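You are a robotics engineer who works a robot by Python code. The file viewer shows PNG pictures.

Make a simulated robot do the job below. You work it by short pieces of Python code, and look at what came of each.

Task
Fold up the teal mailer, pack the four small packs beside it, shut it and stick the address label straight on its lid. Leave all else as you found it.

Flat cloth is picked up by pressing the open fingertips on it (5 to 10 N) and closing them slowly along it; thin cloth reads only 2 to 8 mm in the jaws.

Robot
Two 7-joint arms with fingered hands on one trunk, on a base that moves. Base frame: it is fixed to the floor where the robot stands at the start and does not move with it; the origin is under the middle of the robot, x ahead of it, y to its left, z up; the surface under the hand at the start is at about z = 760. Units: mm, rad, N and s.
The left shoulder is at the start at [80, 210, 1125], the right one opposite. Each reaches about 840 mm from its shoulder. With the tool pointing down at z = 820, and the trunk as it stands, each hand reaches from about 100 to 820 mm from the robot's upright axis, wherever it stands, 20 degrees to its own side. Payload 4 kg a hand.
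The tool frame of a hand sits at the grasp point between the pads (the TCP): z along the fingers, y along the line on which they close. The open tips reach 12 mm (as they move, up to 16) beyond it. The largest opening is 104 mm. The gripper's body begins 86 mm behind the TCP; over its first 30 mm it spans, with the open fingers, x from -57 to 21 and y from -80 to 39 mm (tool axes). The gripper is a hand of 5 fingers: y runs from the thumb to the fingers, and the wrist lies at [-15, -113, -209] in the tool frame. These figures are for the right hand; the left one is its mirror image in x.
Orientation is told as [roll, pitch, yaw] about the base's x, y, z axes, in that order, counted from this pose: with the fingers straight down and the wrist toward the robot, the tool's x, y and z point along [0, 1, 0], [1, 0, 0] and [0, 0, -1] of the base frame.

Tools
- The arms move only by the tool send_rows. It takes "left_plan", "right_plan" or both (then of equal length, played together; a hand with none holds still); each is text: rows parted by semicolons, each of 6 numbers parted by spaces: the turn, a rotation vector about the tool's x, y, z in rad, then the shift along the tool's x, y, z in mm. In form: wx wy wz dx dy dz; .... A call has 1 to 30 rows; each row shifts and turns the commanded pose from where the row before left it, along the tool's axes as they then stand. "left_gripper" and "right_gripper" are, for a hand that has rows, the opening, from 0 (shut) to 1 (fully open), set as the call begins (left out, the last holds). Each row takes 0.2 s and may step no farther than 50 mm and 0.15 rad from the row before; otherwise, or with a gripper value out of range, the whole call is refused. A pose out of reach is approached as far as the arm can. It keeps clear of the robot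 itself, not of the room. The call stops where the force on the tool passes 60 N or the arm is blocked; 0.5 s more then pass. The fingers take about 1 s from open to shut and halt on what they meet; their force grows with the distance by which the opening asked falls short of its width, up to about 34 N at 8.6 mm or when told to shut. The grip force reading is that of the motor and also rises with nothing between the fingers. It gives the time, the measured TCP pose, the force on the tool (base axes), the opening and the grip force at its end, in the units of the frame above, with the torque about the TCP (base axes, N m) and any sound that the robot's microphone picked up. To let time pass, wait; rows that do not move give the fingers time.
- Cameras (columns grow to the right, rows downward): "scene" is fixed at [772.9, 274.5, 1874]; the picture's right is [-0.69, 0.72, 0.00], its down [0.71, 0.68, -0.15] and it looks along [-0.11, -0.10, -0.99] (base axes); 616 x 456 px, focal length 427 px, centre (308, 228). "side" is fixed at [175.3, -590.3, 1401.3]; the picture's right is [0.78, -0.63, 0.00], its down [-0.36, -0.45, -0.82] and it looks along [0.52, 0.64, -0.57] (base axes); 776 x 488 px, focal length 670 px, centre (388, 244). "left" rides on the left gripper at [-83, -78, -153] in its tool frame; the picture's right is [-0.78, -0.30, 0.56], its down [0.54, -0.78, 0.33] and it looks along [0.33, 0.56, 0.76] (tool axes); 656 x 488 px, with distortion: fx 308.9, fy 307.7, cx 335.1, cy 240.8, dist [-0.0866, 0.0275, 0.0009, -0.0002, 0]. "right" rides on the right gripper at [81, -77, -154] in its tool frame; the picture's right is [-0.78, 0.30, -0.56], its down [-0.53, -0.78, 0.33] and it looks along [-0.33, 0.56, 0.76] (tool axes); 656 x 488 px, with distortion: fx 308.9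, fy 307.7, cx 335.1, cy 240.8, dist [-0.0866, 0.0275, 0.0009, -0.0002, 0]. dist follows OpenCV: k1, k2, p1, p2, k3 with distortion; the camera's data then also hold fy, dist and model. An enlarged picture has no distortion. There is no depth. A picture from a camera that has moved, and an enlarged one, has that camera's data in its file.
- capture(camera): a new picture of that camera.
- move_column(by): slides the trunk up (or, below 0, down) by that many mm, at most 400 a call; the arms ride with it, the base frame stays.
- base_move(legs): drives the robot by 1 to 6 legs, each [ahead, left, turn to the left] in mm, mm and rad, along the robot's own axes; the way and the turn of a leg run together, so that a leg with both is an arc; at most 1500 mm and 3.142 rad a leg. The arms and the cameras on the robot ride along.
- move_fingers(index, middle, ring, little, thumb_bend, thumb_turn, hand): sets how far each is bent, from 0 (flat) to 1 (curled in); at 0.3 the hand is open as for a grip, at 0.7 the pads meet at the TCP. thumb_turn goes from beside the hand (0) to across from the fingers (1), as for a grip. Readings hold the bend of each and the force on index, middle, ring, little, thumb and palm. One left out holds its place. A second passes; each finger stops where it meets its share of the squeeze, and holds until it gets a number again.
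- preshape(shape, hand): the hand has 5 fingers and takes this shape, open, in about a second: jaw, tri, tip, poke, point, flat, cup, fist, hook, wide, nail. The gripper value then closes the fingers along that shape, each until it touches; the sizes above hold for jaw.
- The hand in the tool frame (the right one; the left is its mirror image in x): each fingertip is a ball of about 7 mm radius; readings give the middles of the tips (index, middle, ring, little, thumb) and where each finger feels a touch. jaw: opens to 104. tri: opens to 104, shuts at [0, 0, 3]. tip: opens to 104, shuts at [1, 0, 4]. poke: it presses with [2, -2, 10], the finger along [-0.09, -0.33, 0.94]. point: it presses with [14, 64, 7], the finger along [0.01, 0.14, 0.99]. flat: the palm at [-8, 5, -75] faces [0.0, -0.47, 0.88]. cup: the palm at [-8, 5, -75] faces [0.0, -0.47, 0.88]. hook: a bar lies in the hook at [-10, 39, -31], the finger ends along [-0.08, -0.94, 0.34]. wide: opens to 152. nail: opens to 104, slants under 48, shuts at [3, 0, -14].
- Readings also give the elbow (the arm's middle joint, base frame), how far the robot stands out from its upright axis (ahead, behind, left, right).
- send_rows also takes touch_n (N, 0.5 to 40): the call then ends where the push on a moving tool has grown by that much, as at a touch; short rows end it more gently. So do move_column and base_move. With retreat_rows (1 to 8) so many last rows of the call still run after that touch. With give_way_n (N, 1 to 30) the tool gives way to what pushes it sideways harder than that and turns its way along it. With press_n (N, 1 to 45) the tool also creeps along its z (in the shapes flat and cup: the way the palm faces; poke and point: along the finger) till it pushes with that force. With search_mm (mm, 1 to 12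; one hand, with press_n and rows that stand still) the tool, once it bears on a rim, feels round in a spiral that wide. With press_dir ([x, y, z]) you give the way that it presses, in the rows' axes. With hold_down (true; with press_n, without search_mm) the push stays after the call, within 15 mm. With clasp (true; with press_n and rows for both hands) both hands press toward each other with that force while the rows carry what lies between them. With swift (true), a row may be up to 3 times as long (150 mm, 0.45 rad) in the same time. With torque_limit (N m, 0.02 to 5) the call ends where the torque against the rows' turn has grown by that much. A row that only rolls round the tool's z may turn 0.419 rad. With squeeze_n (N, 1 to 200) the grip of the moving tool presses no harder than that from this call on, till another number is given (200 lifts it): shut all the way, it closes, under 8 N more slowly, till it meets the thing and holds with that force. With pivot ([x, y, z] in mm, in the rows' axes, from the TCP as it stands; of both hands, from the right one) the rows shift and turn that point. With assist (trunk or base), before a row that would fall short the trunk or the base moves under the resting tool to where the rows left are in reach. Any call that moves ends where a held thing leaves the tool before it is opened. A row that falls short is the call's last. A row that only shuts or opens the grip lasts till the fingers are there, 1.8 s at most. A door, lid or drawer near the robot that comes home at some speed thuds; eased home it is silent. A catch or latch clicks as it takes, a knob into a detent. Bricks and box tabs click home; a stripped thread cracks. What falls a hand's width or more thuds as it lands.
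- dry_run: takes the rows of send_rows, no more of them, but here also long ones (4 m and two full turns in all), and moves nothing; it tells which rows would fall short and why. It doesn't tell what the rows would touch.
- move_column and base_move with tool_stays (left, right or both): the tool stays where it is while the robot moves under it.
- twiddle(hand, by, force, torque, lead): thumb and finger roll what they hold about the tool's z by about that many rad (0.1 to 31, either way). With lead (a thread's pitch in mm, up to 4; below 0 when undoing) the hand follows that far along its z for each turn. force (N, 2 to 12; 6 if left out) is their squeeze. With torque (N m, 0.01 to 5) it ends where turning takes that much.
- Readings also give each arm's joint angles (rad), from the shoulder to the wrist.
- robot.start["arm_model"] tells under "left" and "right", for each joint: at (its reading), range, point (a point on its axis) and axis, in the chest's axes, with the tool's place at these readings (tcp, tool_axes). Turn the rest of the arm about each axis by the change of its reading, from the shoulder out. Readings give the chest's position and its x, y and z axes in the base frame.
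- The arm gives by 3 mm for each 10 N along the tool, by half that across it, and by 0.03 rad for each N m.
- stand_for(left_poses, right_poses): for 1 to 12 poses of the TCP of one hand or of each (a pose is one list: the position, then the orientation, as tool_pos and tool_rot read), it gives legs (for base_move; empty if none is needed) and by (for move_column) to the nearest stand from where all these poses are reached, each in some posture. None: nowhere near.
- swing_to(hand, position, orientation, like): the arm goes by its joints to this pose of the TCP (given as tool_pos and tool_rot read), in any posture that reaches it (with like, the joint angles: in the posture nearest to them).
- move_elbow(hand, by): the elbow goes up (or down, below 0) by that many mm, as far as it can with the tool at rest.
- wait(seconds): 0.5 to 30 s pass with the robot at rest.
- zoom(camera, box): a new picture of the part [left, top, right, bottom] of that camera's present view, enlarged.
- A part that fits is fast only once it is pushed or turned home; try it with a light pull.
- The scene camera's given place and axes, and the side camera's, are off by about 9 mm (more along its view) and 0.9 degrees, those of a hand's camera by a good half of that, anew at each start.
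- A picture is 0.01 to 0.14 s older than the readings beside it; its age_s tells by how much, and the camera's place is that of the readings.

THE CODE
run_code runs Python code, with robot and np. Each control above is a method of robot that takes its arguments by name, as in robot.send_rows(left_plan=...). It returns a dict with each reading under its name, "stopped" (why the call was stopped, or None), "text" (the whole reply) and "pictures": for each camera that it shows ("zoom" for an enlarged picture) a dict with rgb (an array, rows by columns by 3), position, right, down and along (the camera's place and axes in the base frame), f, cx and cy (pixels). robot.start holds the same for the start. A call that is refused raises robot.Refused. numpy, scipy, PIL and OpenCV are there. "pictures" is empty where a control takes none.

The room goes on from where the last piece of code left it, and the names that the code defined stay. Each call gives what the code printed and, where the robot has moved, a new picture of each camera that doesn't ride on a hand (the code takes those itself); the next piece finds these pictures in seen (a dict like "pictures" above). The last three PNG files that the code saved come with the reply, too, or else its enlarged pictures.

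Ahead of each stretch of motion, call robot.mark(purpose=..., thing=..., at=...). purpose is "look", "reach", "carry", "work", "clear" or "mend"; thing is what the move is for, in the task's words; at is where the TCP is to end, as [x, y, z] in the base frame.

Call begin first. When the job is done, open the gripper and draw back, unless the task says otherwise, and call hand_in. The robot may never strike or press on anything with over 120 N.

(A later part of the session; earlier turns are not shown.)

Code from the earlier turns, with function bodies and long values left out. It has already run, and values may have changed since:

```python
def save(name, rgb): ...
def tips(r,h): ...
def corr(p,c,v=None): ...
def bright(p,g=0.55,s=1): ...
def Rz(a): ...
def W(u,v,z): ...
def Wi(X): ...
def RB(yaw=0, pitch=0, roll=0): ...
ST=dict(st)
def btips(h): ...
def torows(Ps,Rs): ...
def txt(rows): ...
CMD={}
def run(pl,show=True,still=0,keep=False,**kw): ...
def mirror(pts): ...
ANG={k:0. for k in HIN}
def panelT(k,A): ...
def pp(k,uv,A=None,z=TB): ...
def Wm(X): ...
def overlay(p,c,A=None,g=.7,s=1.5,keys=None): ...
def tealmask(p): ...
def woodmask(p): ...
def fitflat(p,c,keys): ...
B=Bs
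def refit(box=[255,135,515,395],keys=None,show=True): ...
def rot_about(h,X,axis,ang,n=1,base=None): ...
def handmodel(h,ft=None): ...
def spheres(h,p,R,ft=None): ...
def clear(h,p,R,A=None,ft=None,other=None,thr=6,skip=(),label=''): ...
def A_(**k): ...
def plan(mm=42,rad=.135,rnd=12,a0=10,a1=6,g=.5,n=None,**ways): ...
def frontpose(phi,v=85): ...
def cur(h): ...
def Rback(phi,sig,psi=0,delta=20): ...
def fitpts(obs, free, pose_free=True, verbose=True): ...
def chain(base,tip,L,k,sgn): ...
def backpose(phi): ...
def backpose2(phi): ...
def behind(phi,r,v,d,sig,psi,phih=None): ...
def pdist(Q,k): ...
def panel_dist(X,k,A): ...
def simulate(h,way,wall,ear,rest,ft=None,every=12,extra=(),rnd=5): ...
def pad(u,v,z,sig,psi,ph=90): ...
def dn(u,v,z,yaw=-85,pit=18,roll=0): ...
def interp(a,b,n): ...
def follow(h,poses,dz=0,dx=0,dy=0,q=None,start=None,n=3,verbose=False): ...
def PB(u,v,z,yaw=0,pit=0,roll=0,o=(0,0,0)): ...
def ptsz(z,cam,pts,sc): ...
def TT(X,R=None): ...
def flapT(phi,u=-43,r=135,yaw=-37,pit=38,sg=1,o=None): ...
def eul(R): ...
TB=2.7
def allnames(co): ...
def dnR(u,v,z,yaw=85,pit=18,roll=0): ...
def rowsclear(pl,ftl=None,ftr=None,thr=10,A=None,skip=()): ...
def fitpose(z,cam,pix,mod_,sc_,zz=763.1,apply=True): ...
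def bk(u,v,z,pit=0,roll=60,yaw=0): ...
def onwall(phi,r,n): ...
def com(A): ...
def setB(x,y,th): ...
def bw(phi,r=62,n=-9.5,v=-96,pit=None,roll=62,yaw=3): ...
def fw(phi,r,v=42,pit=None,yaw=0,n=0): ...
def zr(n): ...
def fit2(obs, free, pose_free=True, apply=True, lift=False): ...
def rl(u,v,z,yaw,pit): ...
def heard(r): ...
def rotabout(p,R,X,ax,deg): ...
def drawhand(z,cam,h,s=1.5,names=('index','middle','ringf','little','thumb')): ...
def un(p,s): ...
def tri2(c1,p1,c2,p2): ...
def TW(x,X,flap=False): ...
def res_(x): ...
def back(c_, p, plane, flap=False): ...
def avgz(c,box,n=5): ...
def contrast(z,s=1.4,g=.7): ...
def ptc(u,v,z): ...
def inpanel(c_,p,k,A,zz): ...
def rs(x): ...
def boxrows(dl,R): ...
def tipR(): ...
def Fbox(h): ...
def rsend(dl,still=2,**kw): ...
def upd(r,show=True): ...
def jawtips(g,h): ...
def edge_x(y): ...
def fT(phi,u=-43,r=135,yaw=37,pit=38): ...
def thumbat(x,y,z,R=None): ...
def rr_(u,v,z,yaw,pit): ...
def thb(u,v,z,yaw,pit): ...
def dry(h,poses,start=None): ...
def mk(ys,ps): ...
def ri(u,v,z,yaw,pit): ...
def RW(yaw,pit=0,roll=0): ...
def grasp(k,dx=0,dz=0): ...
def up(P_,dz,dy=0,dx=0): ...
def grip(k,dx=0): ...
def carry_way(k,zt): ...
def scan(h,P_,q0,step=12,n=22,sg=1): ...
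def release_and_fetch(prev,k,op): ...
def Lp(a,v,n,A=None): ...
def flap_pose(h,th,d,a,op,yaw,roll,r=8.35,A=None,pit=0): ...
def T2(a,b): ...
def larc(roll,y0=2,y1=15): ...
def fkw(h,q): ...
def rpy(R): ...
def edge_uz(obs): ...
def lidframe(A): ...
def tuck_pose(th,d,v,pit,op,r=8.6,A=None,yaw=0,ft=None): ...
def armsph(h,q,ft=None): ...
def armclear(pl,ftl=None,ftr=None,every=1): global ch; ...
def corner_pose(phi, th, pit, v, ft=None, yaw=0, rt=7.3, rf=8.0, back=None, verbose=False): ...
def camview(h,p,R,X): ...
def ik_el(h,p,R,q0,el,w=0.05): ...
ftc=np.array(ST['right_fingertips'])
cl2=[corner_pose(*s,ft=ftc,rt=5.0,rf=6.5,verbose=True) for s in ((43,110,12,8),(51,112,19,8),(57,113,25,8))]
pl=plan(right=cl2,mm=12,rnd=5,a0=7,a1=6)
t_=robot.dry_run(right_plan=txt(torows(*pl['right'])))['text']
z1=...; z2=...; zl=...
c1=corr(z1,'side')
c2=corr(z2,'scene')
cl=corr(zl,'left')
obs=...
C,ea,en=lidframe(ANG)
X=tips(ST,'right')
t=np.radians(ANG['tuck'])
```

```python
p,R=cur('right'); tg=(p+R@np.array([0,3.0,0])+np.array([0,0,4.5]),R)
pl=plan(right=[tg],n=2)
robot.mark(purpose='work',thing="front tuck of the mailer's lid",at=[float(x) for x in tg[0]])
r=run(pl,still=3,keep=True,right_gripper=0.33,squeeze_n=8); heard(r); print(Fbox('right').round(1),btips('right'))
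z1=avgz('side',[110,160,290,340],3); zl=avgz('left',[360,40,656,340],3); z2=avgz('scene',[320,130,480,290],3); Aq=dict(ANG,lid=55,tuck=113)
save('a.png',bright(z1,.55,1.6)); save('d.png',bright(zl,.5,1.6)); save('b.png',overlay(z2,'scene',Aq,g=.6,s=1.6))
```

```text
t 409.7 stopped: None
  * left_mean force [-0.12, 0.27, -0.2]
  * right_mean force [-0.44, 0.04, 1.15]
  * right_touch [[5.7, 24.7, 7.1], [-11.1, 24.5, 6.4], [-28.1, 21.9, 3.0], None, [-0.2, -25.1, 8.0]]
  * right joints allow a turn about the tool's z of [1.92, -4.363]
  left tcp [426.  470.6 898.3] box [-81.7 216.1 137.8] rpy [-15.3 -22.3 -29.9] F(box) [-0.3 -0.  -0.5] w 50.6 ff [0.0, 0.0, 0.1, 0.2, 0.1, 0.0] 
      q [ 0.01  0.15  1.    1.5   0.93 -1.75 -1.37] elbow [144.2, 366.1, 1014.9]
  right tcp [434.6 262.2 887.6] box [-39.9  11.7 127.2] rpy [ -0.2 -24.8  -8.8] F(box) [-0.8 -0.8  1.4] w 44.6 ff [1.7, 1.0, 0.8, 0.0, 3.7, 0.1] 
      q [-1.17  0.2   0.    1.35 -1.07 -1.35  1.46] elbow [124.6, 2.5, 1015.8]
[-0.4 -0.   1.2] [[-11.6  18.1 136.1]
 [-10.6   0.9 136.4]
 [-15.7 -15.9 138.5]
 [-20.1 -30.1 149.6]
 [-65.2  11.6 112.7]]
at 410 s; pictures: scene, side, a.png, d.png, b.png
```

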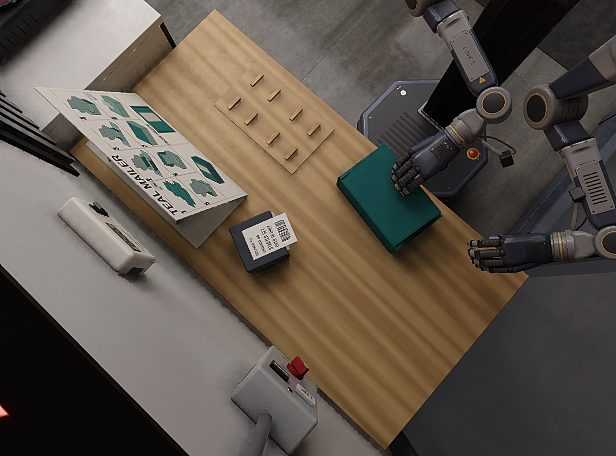

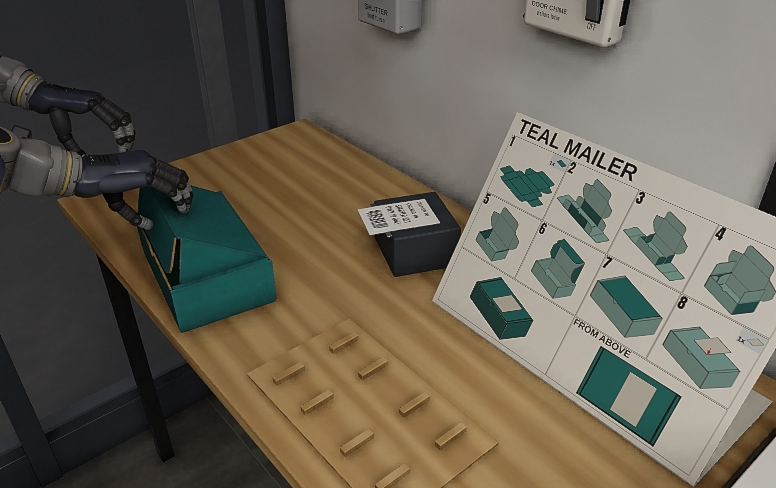

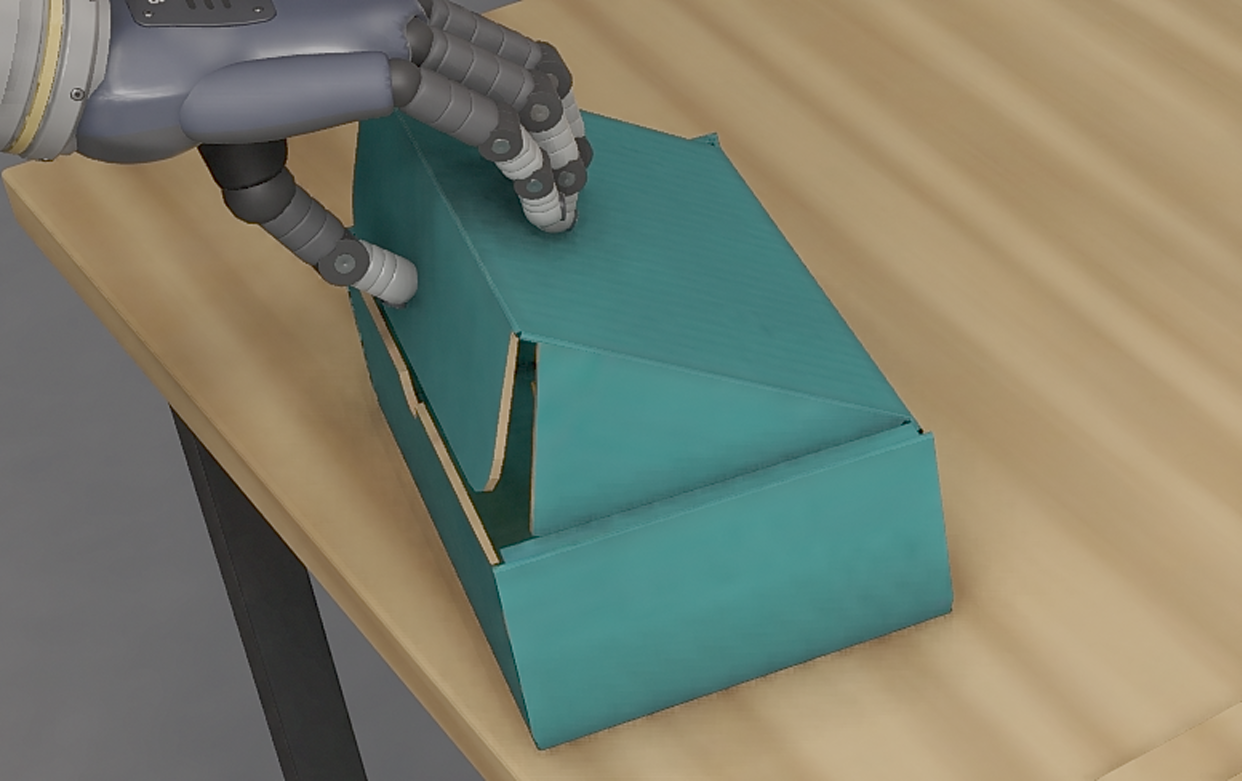

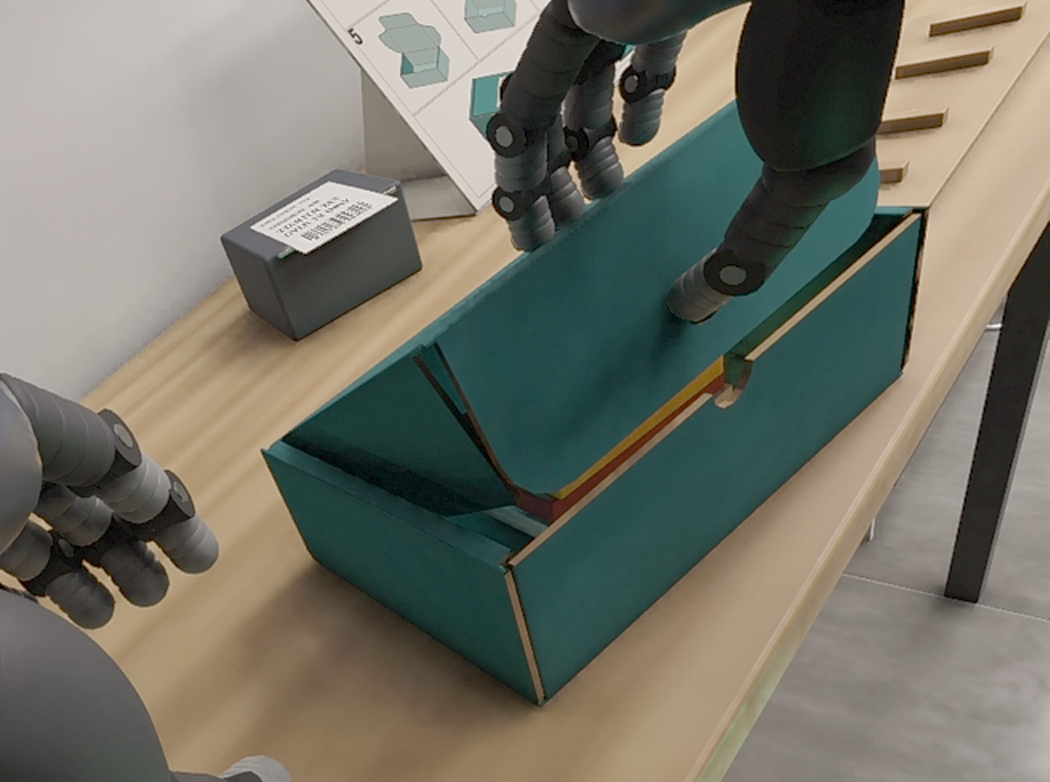

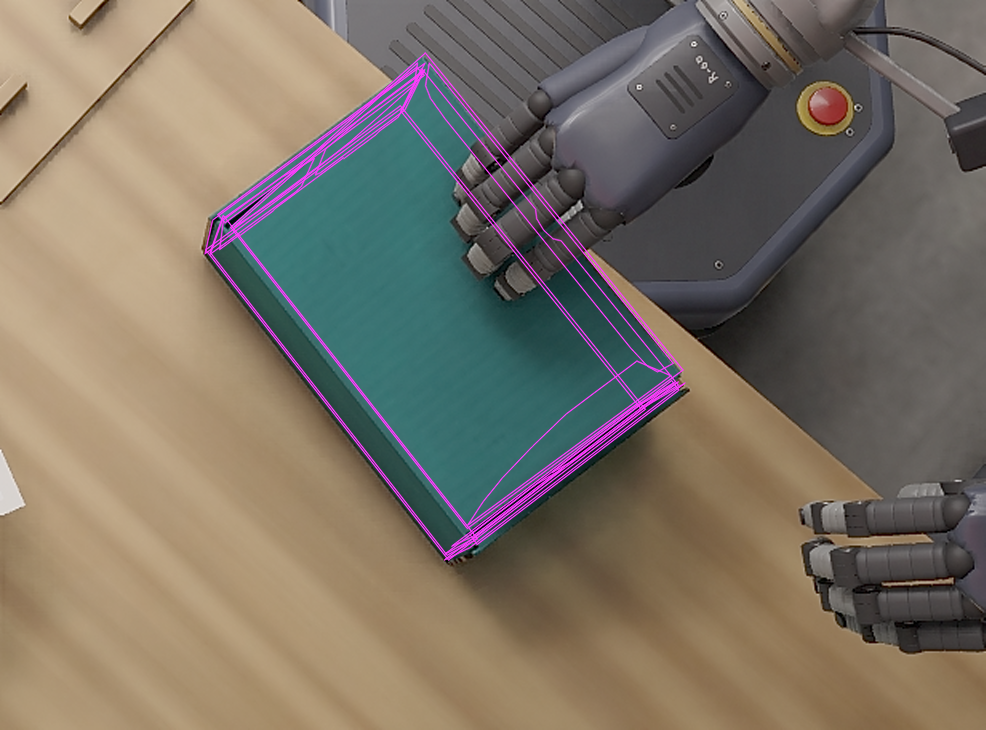

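```python
za=avgz('side',[135,225,195,300],5); zb=avgz('left',[480,170,580,260],5)
save('a.png',bright(za,.5,1.6)); save('d.png',bright(zb,.45,1.6))
```

```text
at 410 s; pictures: a.png, d.png
```

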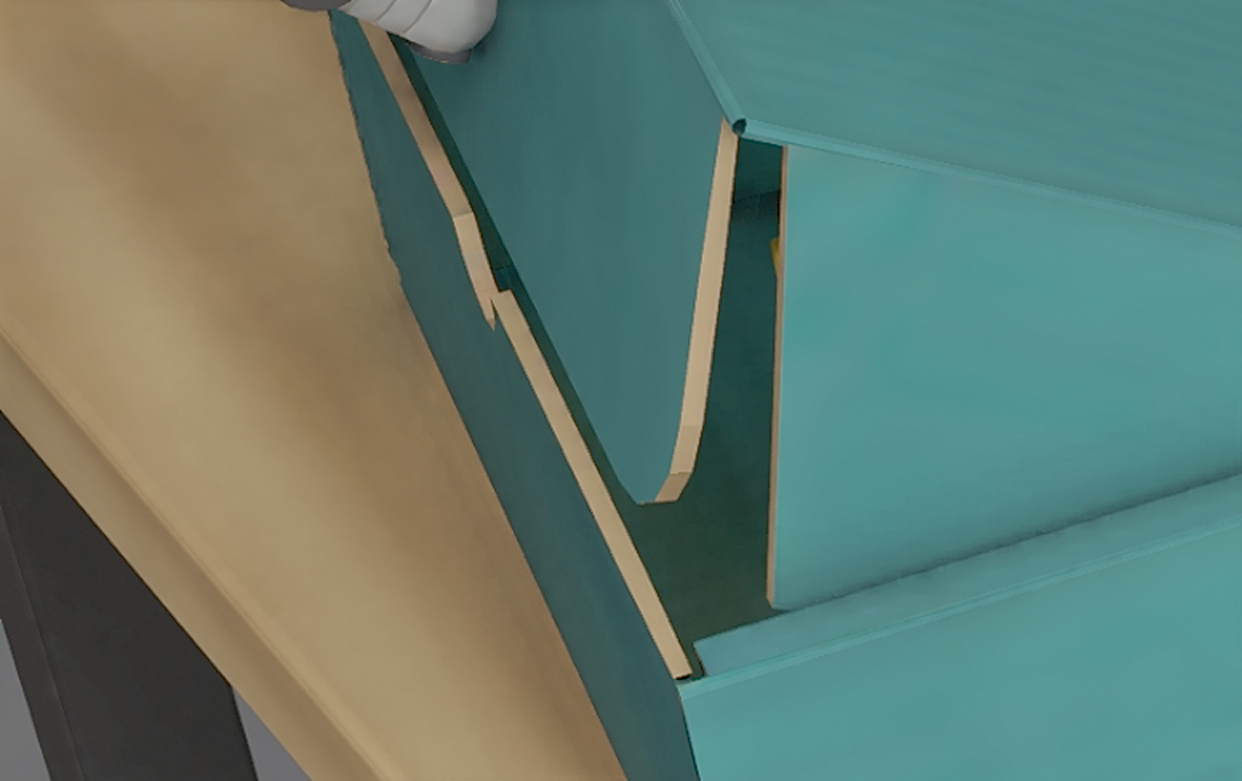

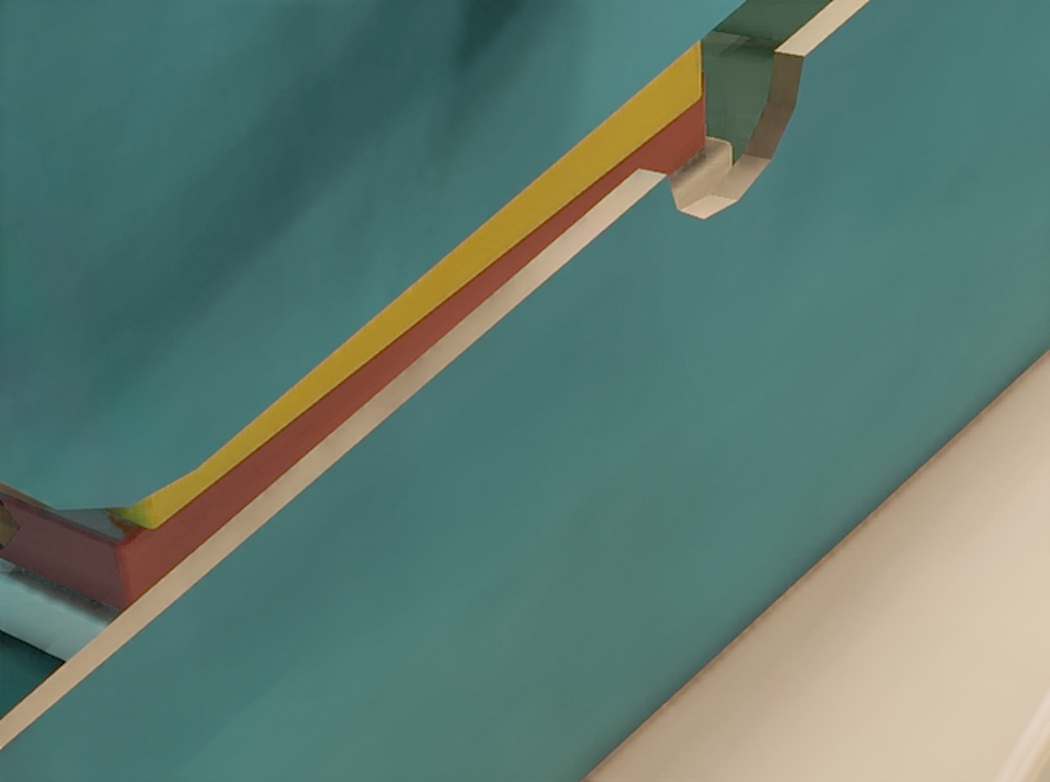

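```python
ca=corr(za,'side'); cb=corr(zb,'left')
t1=edge_uz([(ca,(607,457)),(ca,(560,358)),(ca,(500,235)),(cb,(198,468)),(cb,(700,41))]); w1=edge_uz([(ca,(511,290)),(ca,(600,480)),(ca,(690,675)),(cb,(640,170)),(cb,(120,615))])
print(t1,w1,t1[0]-w1[0]); print(np.array(ST['right_fingertips']).round(1))
```

```text
(array([-69.2,  87.4]), array([-0. , -0.1,  0.1, -0.1,  0.1])) (array([-70.,  79.]), array([-0.2, -0. ,  0.3,  0.1, -0.1])) [0.8 8.4]
[[  6.2  29.5   3.7]
 [-11.   30.4   3.9]
 [-27.8  26.6  -0.2]
 [-42.   27.2 -12.1]
 [  0.1 -29.    2.5]]
at 410 s; pictures: none, as the robot has not moved
```

```python
r=robot.send_rows(right_plan=zr(4)); upd(r,False); heard(r); print(r['stopped'],ST['right_gripper_width'],ST['right_finger forces'],Fbox('right').round(1),btips('right'))
za=avgz('side',[135,225,195,300],5); zb=avgz('left',[480,170,580,260],5)
save('a.png',bright(za,.5,1.6)); save('d.png',bright(zb,.45,1.6))
```

```text
None 44.3 [1.8, 1.0, 0.8, 0.0, 3.7, 0.0] [-0.3 -0.9  1.1] [[-11.8  18.2 136.1]
 [-10.8   1.  136.4]
 [-15.8 -15.8 138.5]
 [-20.2 -30.  149.6]
 [-65.3  11.7 112.7]]
at 411 s; pictures: scene, side, a.png, d.png
```

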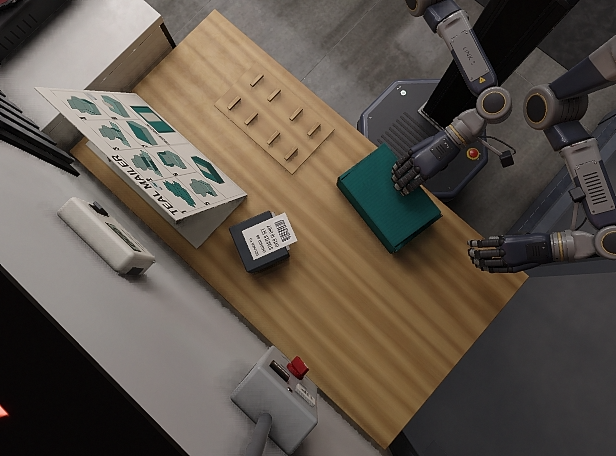

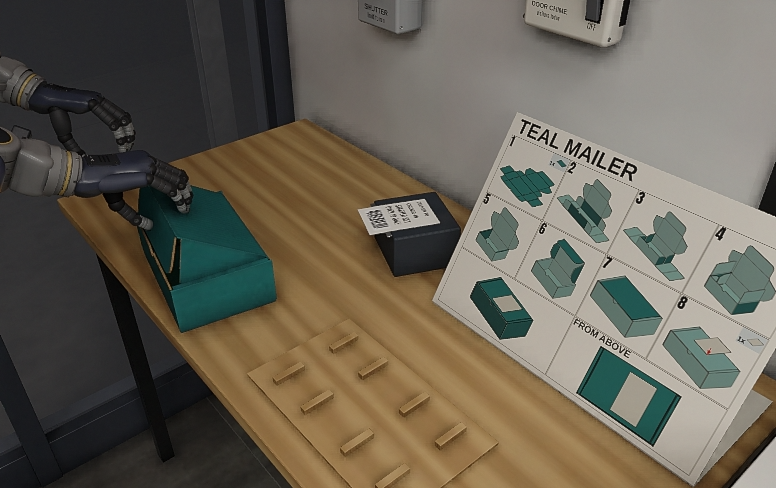

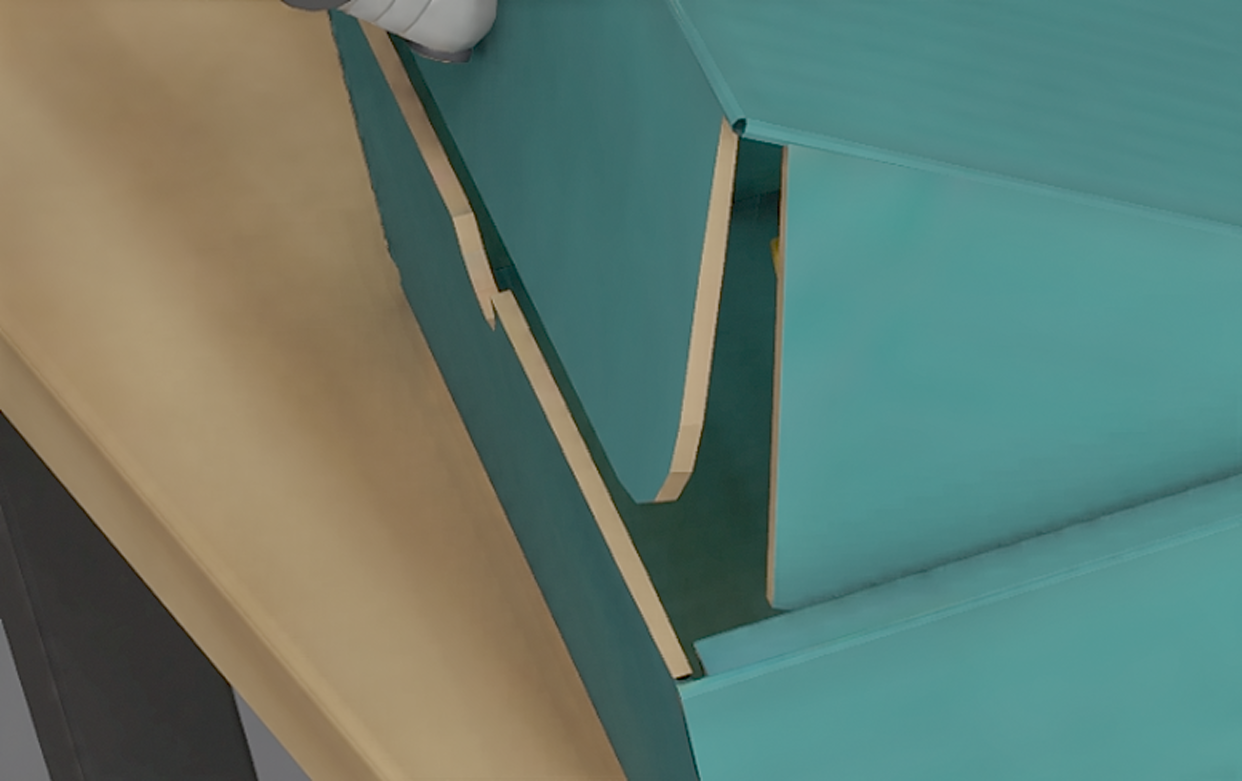

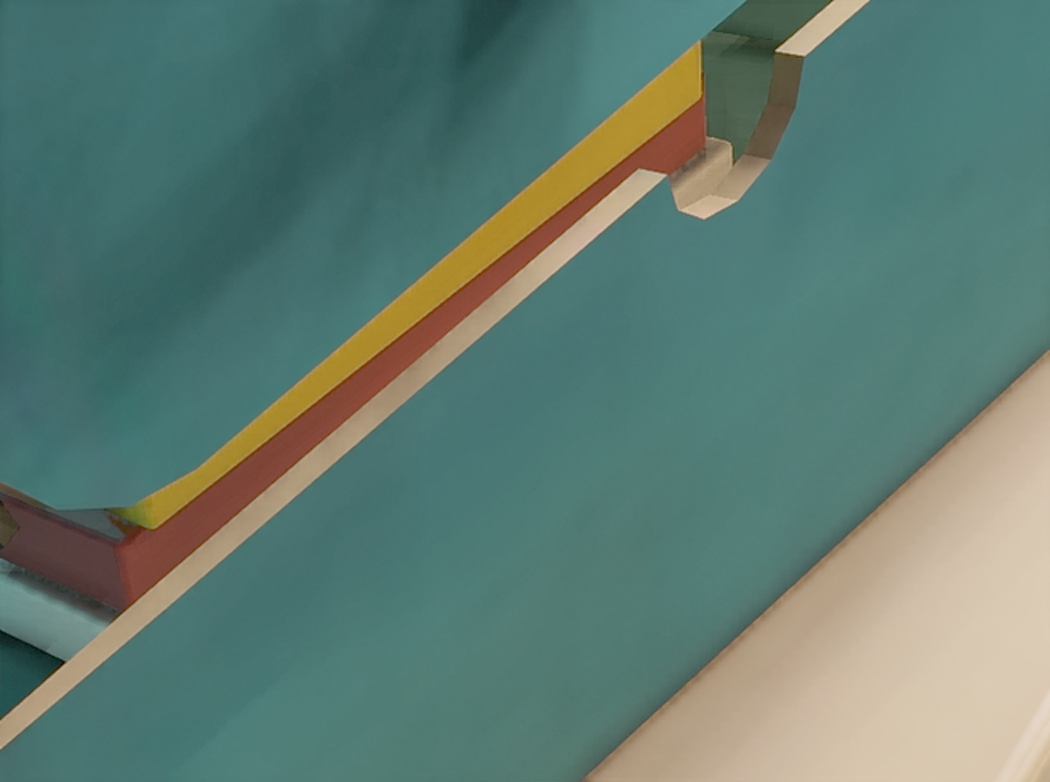

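```python
print([l for l in r['text'].split('\n') if 'right' in l and ('bend' in l or 'grip' in l or 'squeez' in l)])
r=robot.send_rows(right_plan=zr(3),right_gripper=0.28,squeeze_n=16); upd(r,False); heard(r); print(r['stopped'],ST['right_gripper_width'],ST['right_finger forces'],Fbox('right').round(1),btips('right'))
print([l for l in r['text'].split('\n') if 'right' in l and ('bend' in l or 'grip' in l or 'squeez' in l)])
za=avgz('side',[135,225,195,300],5); zb=avgz('left',[480,170,580,260],5)
save('a.png',bright(za,.5,1.6)); save('d.png',bright(zb,.45,1.6))
```

```text
['right_gripper_width: 44.3', 'right_bend: [0.53, 0.52, 0.55, 0.56, 0.53, 1.0]']
None 44.3 [1.8, 1.0, 0.9, 0.0, 3.5, 0.0] [-0.4 -0.7  1.3] [[-11.8  18.2 136.1]
 [-10.8   1.  136.4]
 [-15.8 -15.8 138.5]
 [-20.2 -30.  149.6]
 [-65.3  11.7 112.7]]
['right_gripper_width: 44.3', 'right_bend: [0.53, 0.52, 0.55, 0.56, 0.53, 1.0]']
at 411 s; pictures: scene, side, a.png, d.png
```

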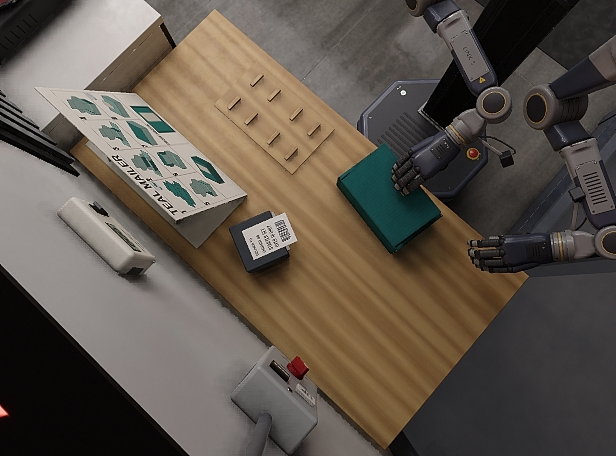

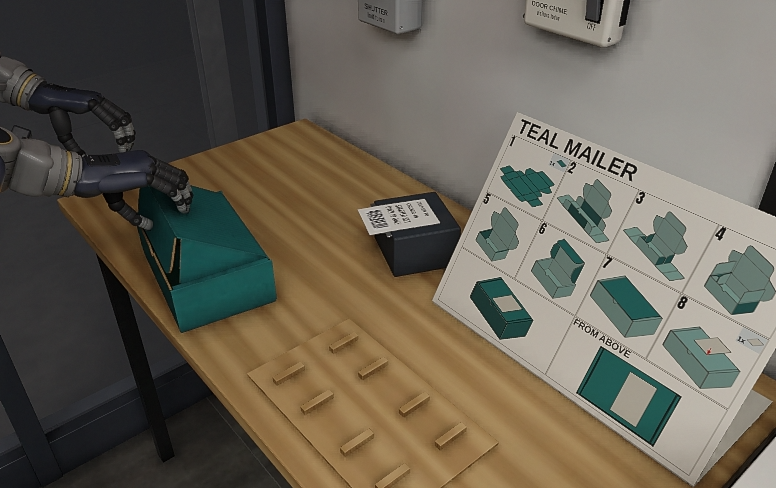

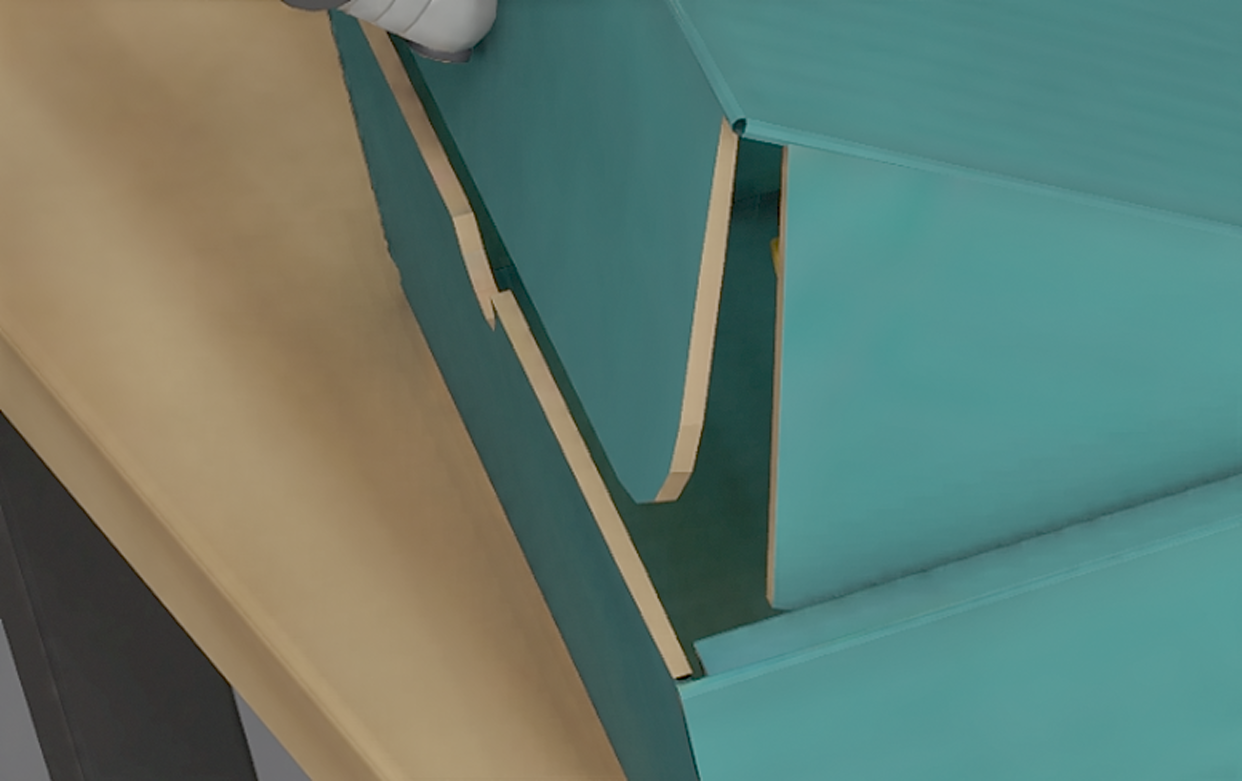

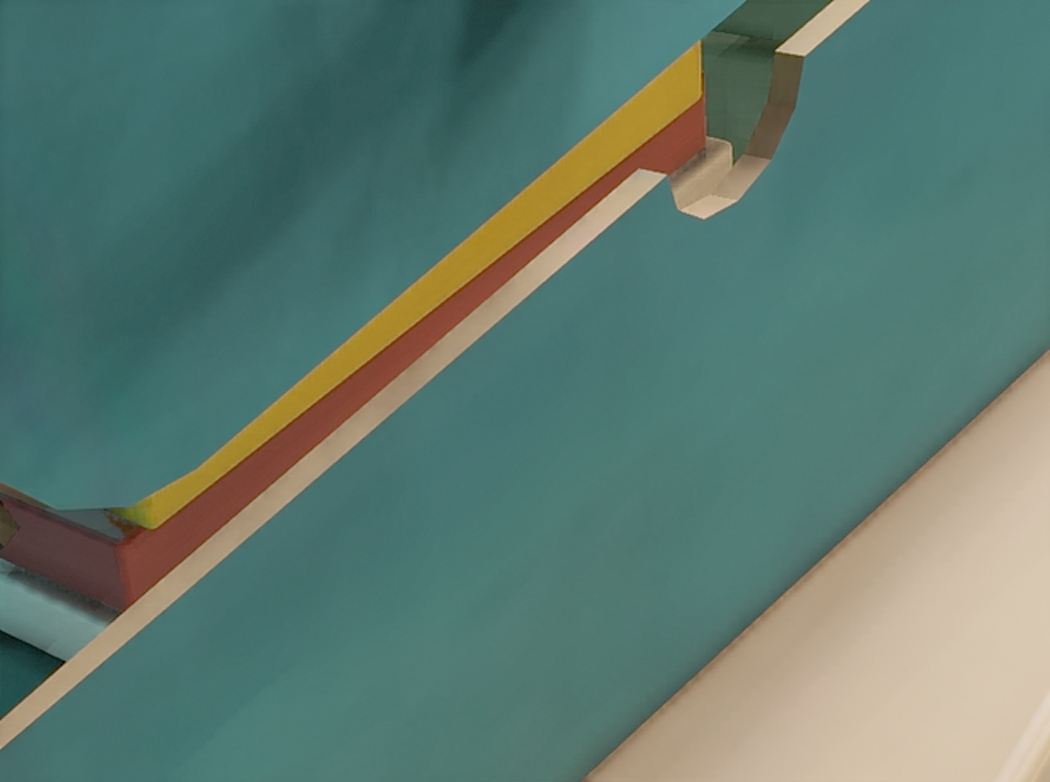

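```python
r=robot.move_fingers(thumb_bend=0.585,hand='right'); upd(r,False); heard(r); print(r['stopped'],ST['right_gripper_width'],ST['right_finger forces'],Fbox('right').round(1),btips('right'),ST['right_bend'])
za=avgz('side',[135,225,195,300],5); zb=avgz('left',[480,170,580,260],5)
save('a.png',bright(za,.5,1.6)); save('d.png',bright(zb,.45,1.6))
```

```text
None 41.6 [1.8, 1.3, 0.8, 0.0, 4.2, 0.0] [-0.9 -0.4  1.6] [[-11.4  18.  136.4]
 [-12.1   1.3 136.7]
 [-15.5 -16.  138.8]
 [-19.9 -30.2 149.9]
 [-63.1  11.9 113. ]] [0.53, 0.53, 0.55, 0.56, 0.59, 1.0]
at 412 s; pictures: scene, side, a.png, d.png
```

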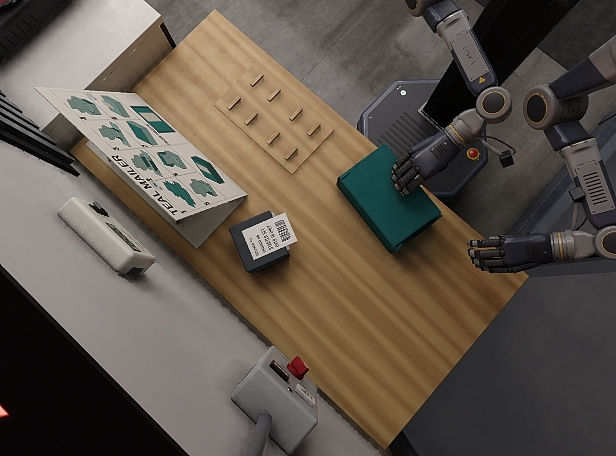

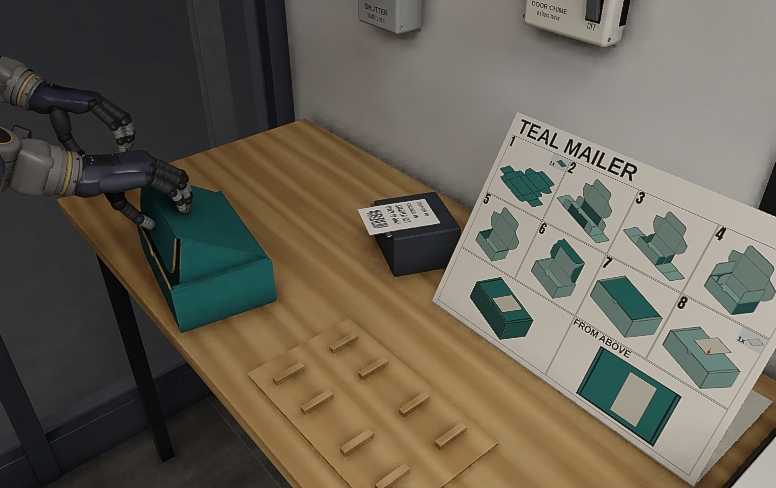

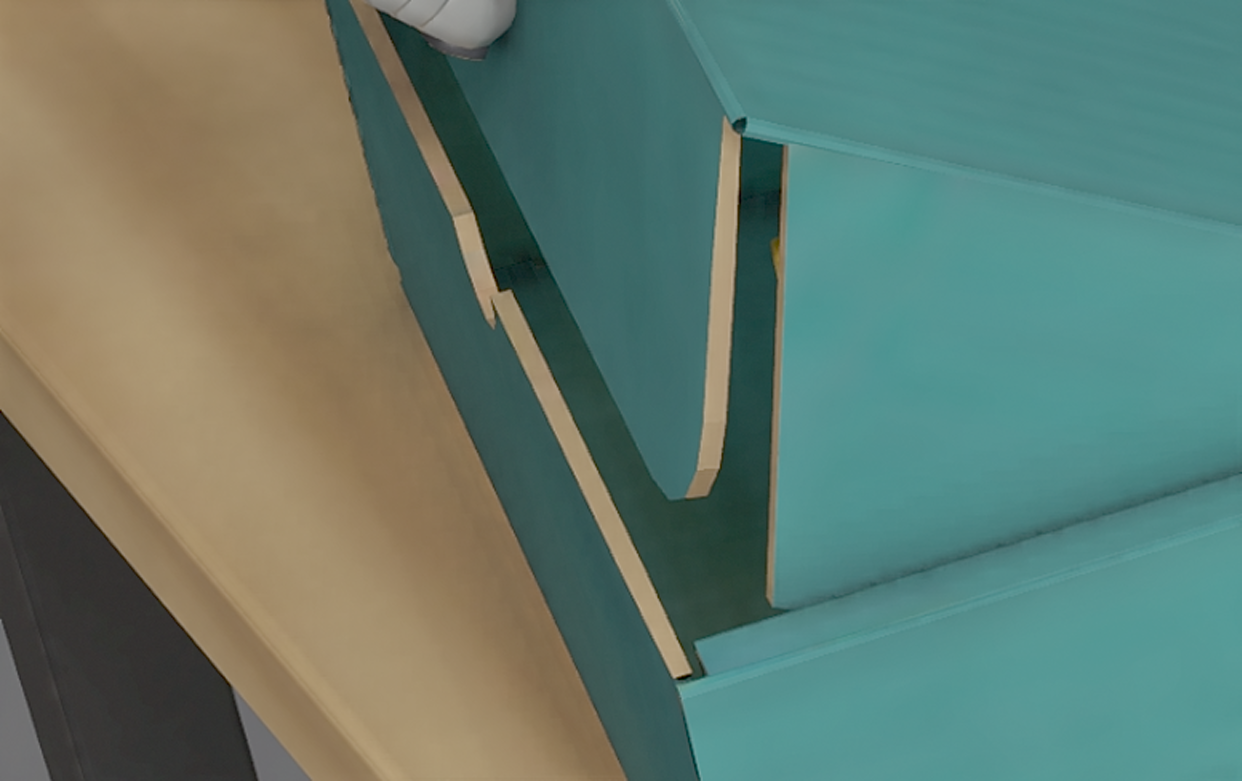

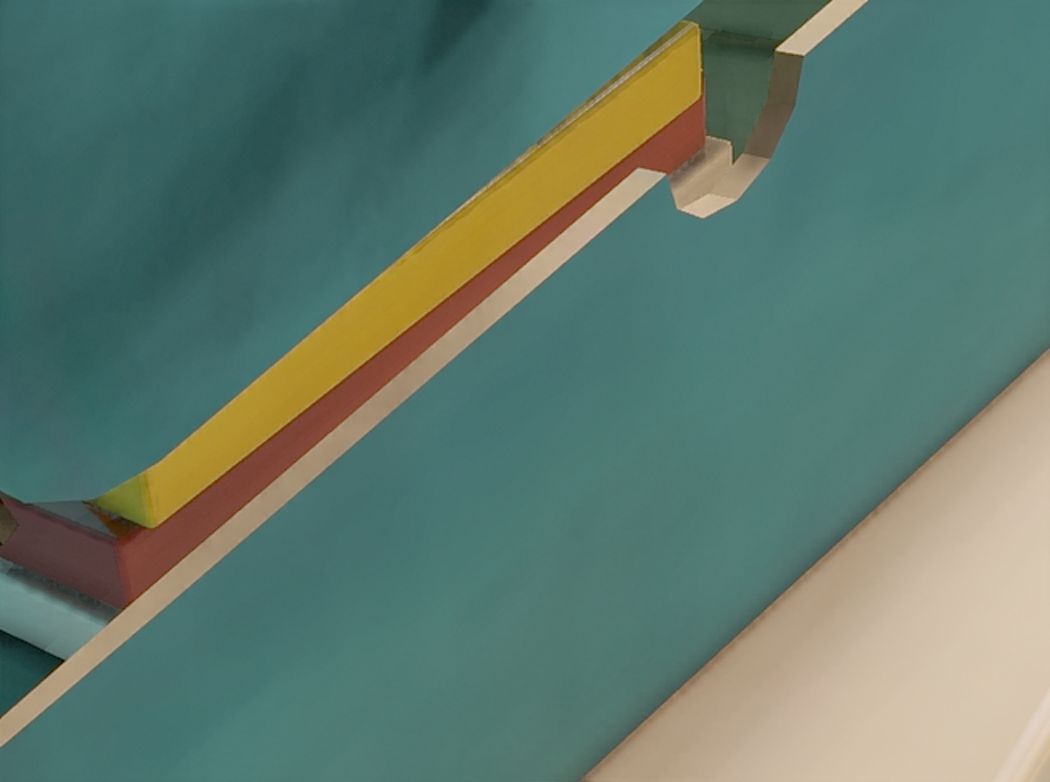

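```python
p,R=cur('right'); print(Wi(p).round(1),Wi(ST['right_tool_pos']).round(1))
ax=Rz(B.th)@np.array([0,-1,0.]); Hn=W(68,0,76)
a1=rotabout(p,R,Hn,ax,4.8); a2=rotabout(p,R,Hn,ax,9.5)
Ft=a2[0]+a2[1]@np.array(ST['right_fingertips'][0]); a2=rotabout(*a2,Ft,ax,-3)
for a in (a1,a2): print(Wi(a[0]).round(1),eul(a[1]),Wi(a[0]+np.array(ST['right_fingertips'])@a[1].T).round(1)[[0,4]].tolist())
pl=plan(right=[a1,a2],mm=7,rnd=3,a0=6,a1=6); armclear(pl)
t_=robot.dry_run(right_plan=txt(torows(*pl['right'])))['text']; print(t_[:60])
if t_.startswith('every row'):
    robot.mark(purpose='work',thing='lid of the mailer (shut it)',at=[float(x) for x in a2[0]])
    r=run(pl,still=2,keep=True); heard(r); print(Fbox('right').round(1),btips('right'))
    z1=avgz('side',[110,160,290,340],3); zl=avgz('left',[360,40,656,340],3)
    save('a.png',bright(z1,.55,1.6)); save('d.png',bright(zl,.5,1.6))
```

```text
[-40.6  12.4 127.4] [-39.7  11.7 127.3]
[-44.6  12.4 118.1] [ 0. 30. -0.] [[-17.1, 18.7, 129.6], [-66.6, 12.7, 101.8]]
[-48.3  12.4 110.2] [ 0. 31. -0.] [[-21.2, 18.7, 122.4], [-69.8, 12.7, 93.2]]
0:19 elbow-wrist | 1:14 elbow-wrist | 2:8 elbow-wrist | 3:4 elbow-wrist | 4:2 elbow-wrist
every row is in reach
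right fingertips at the last pose, as 
t 413.6 stopped: None
  * left_mean force [0.24, 0.04, -0.05]
  * right_mean force [0.07, 1.13, 1.78]
  * right_touch [[6.3, 24.1, 7.1], [-12.6, 25.9, 8.8], [-28.1, 22.4, 4.5], None, [0.1, -22.0, 8.1]]
  * right joints allow a turn about the tool's z of [1.745, -4.538]
  left tcp [426.2 470.7 898.2] box [-81.5 216.2 137.8] rpy [-15.3 -22.3 -29.9] F(box) [-0.4  0.2  0.8] w 50.6 ff [0.0, 0.0, 0.1, 0.0, 0.1, 0.0] 
      q [ 0.01  0.15  1.    1.5   0.93 -1.75 -1.37] elbow [144.2, 366.1, 1014.9]
  right tcp [425.2 263.1 870.6] box [-49.4  11.1 110.2] rpy [ -0.1 -31.5  -8.5] F(box) [0.6 0.3 1.4] w 41.4 ff [2.1, 1.9, 0.7, 0.1, 3.3, 0.0] 
      q [-1.2   0.18 -0.04  1.24 -1.21 -1.36  1.64] elbow [125.2, -4.0, 1016.9]
[-0.1  1.1  1.8] [[-22.3  17.6 122.4]
 [-23.    0.9 122.6]
 [-26.5 -16.4 124.2]
 [-32.1 -30.7 134.7]
 [-70.9  11.3  93.2]]
at 414 s; pictures: scene, side, a.png, d.png
```

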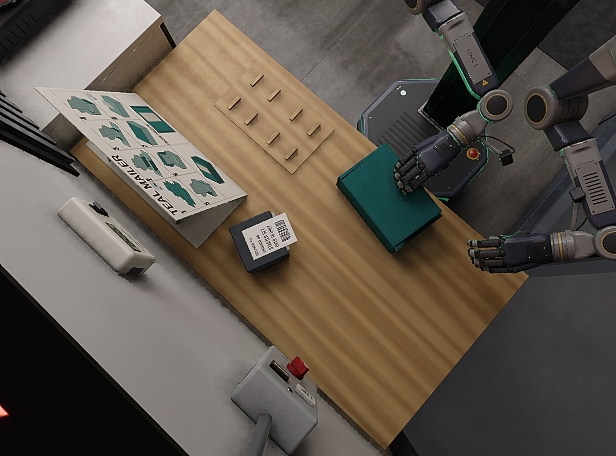

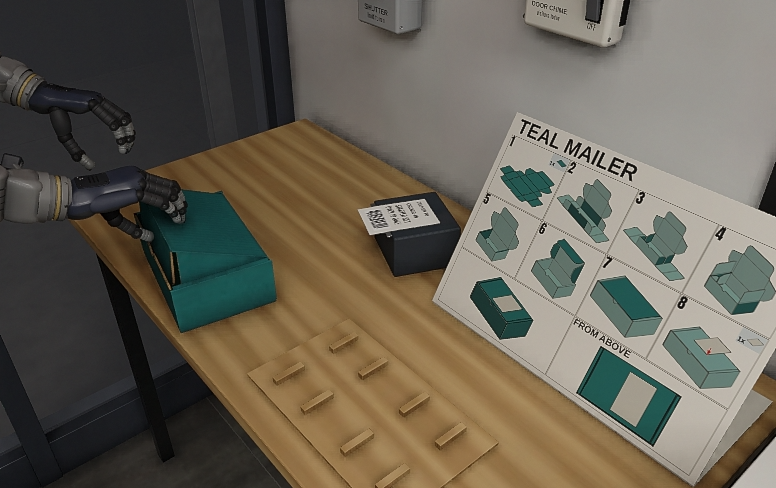

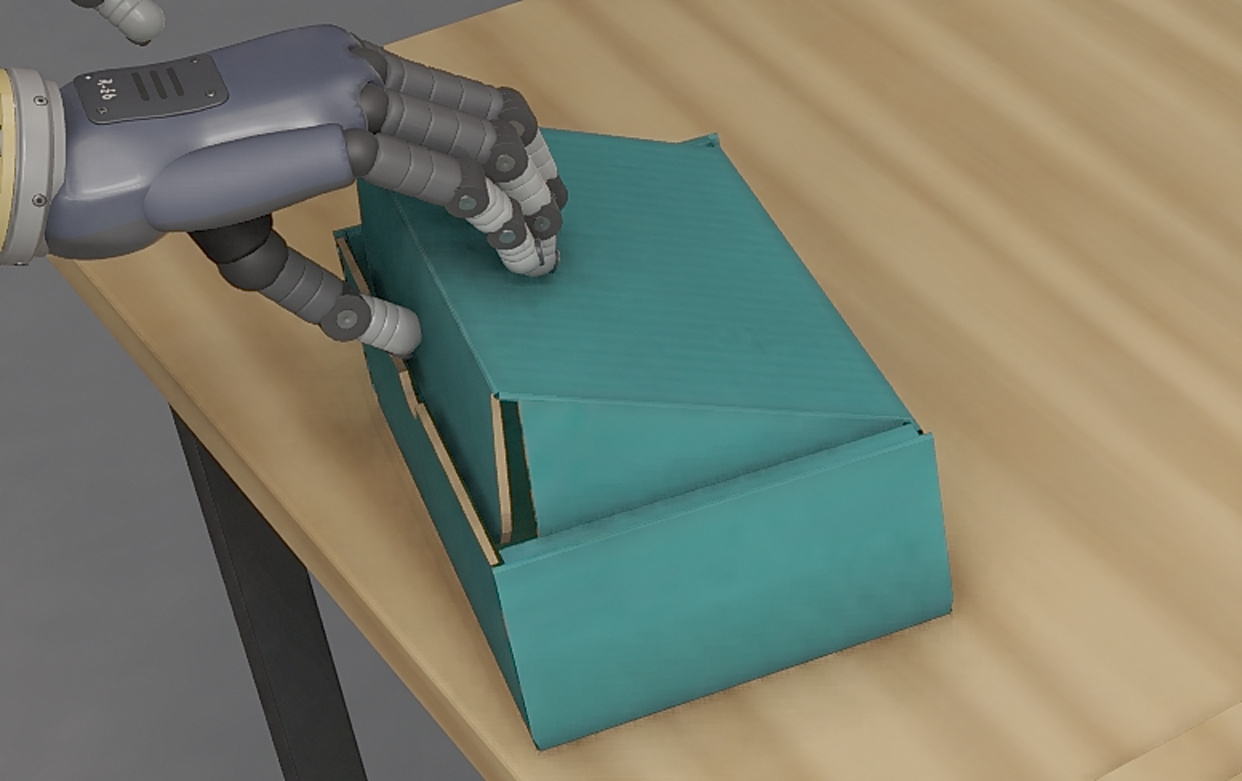

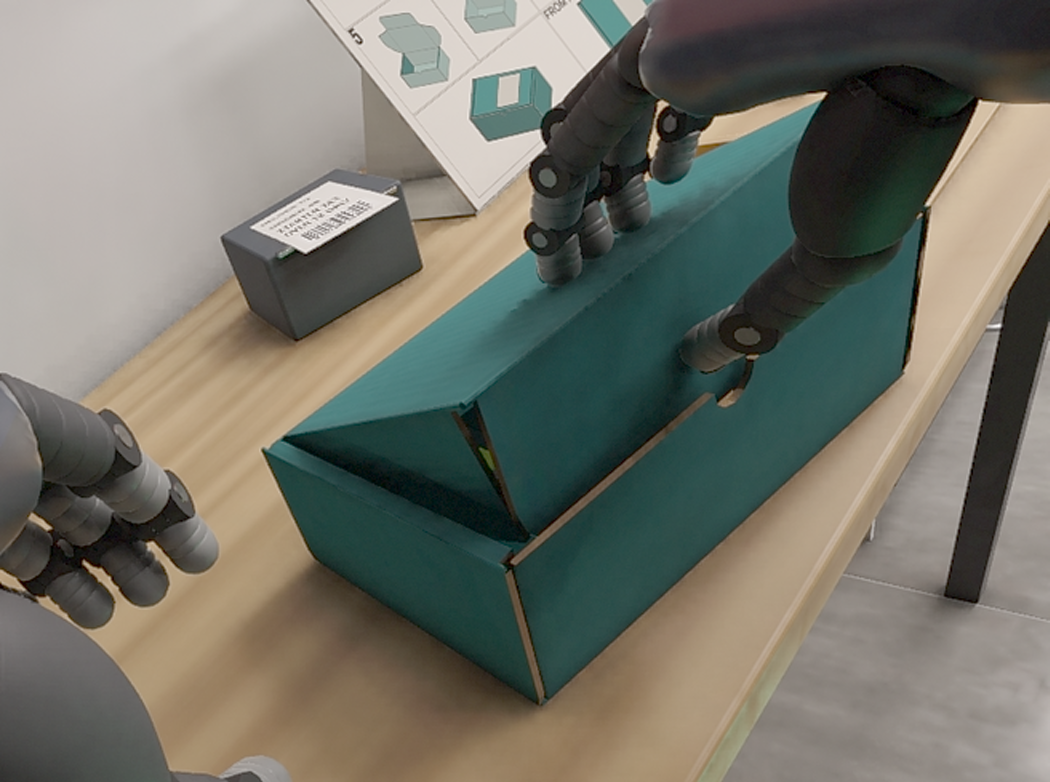

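```python
def lidpush(phi,pit,a=100,v=4,op=0.52,r=6.4):
    f=np.radians(phi); X=W(68.5-a*np.sin(f)+r*np.cos(f),v,76+a*np.cos(f)+r*np.sin(f)); R=RB(0,pit,0); o=jawtips(op,'right')[1]
    return (X-R@o,R)
way=[lidpush(71,23,v=1),lidpush(79,13,v=1),lidpush(87,6,v=1)]
for a in way: print(Wi(a[0]).round(1),Wi(a[0]+jawtips(.52,'right')@a[1].T).round(1)[[1,4]].tolist())
pl=plan(right=way,mm=12,rnd=5,a0=10,a1=5); print(len(pl['right'][0]))
t_=robot.dry_run(right_plan=txt(torows(*pl['right'])))['text']; print(t_[:60])
if t_.startswith('every row'):
    robot.mark(purpose='work',thing='lid of the mailer (shut it)',at=[float(x) for x in way[-1][0]])
    r=run(pl,still=2,keep=True,right_gripper=0.52); heard(r); print(Fbox('right').round(1),btips('right'))
    z1=avgz('side',[110,160,290,340],3); zl=avgz('left',[360,40,656,340],3)
    save('a.png',bright(z1,.55,1.6)); save('d.png',bright(zl,.5,1.6))
```

```text
[-56.9  12.  105. ] [[-24.0, 1.0, 114.6], [-88.2, 12.0, 89.0]]
[-62.5  12.   97.6] [[-28.4, 1.0, 101.4], [-96.1, 12.0, 87.3]]
[-65.3  12.   88. ] [[-31.0, 1.0, 87.6], [-99.9, 12.0, 81.9]]
8
every row is in reach
right fingertips at the last pose, as 
t 415.5 stopped: None
  * left_mean force [-0.61, 0.19, -0.06]
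  * right_mean force [0.03, -0.2, 2.5]
  * right_touch [None, [-8.3, 40.6, 13.6], None, None, None]
  * right joints allow a turn about the tool's z of [1.92, -4.014]
  left tcp [426.1 470.6 898.2] box [-81.6 216.1 137.8] rpy [-15.3 -22.3 -29.9] F(box) [-1.4  0.3 -0.8] w 50.6 ff [0.0, 0.1, 0.1, 0.0, 0.0, 0.0] 
      q [ 0.01  0.15  1.    1.5   0.93 -1.75 -1.37] elbow [144.2, 366.1, 1014.9]
  right tcp [409.9 267.5 850.1] box [-65.2  13.   89.6] rpy [-0.2 -6.  -9.1] F(box) [-0.5 -1.1  3. ] w 57.6 ff [0.1, 2.5, 0.1, 0.0, 0.0, 0.0] 
      q [-1.13  0.24  0.06  1.36 -0.73 -1.37  1.3 ] elbow [128.7, 11.3, 1017.1]
[ 0.1 -0.2  2.5] [[-29.6  19.1  88.7]
 [-24.4   2.1  89.8]
 [-30.2 -15.   93.3]
 [-30.5 -28.1 105.6]
 [-99.6  12.5  82.7]]
at 416 s; pictures: scene, side, a.png, d.png
```

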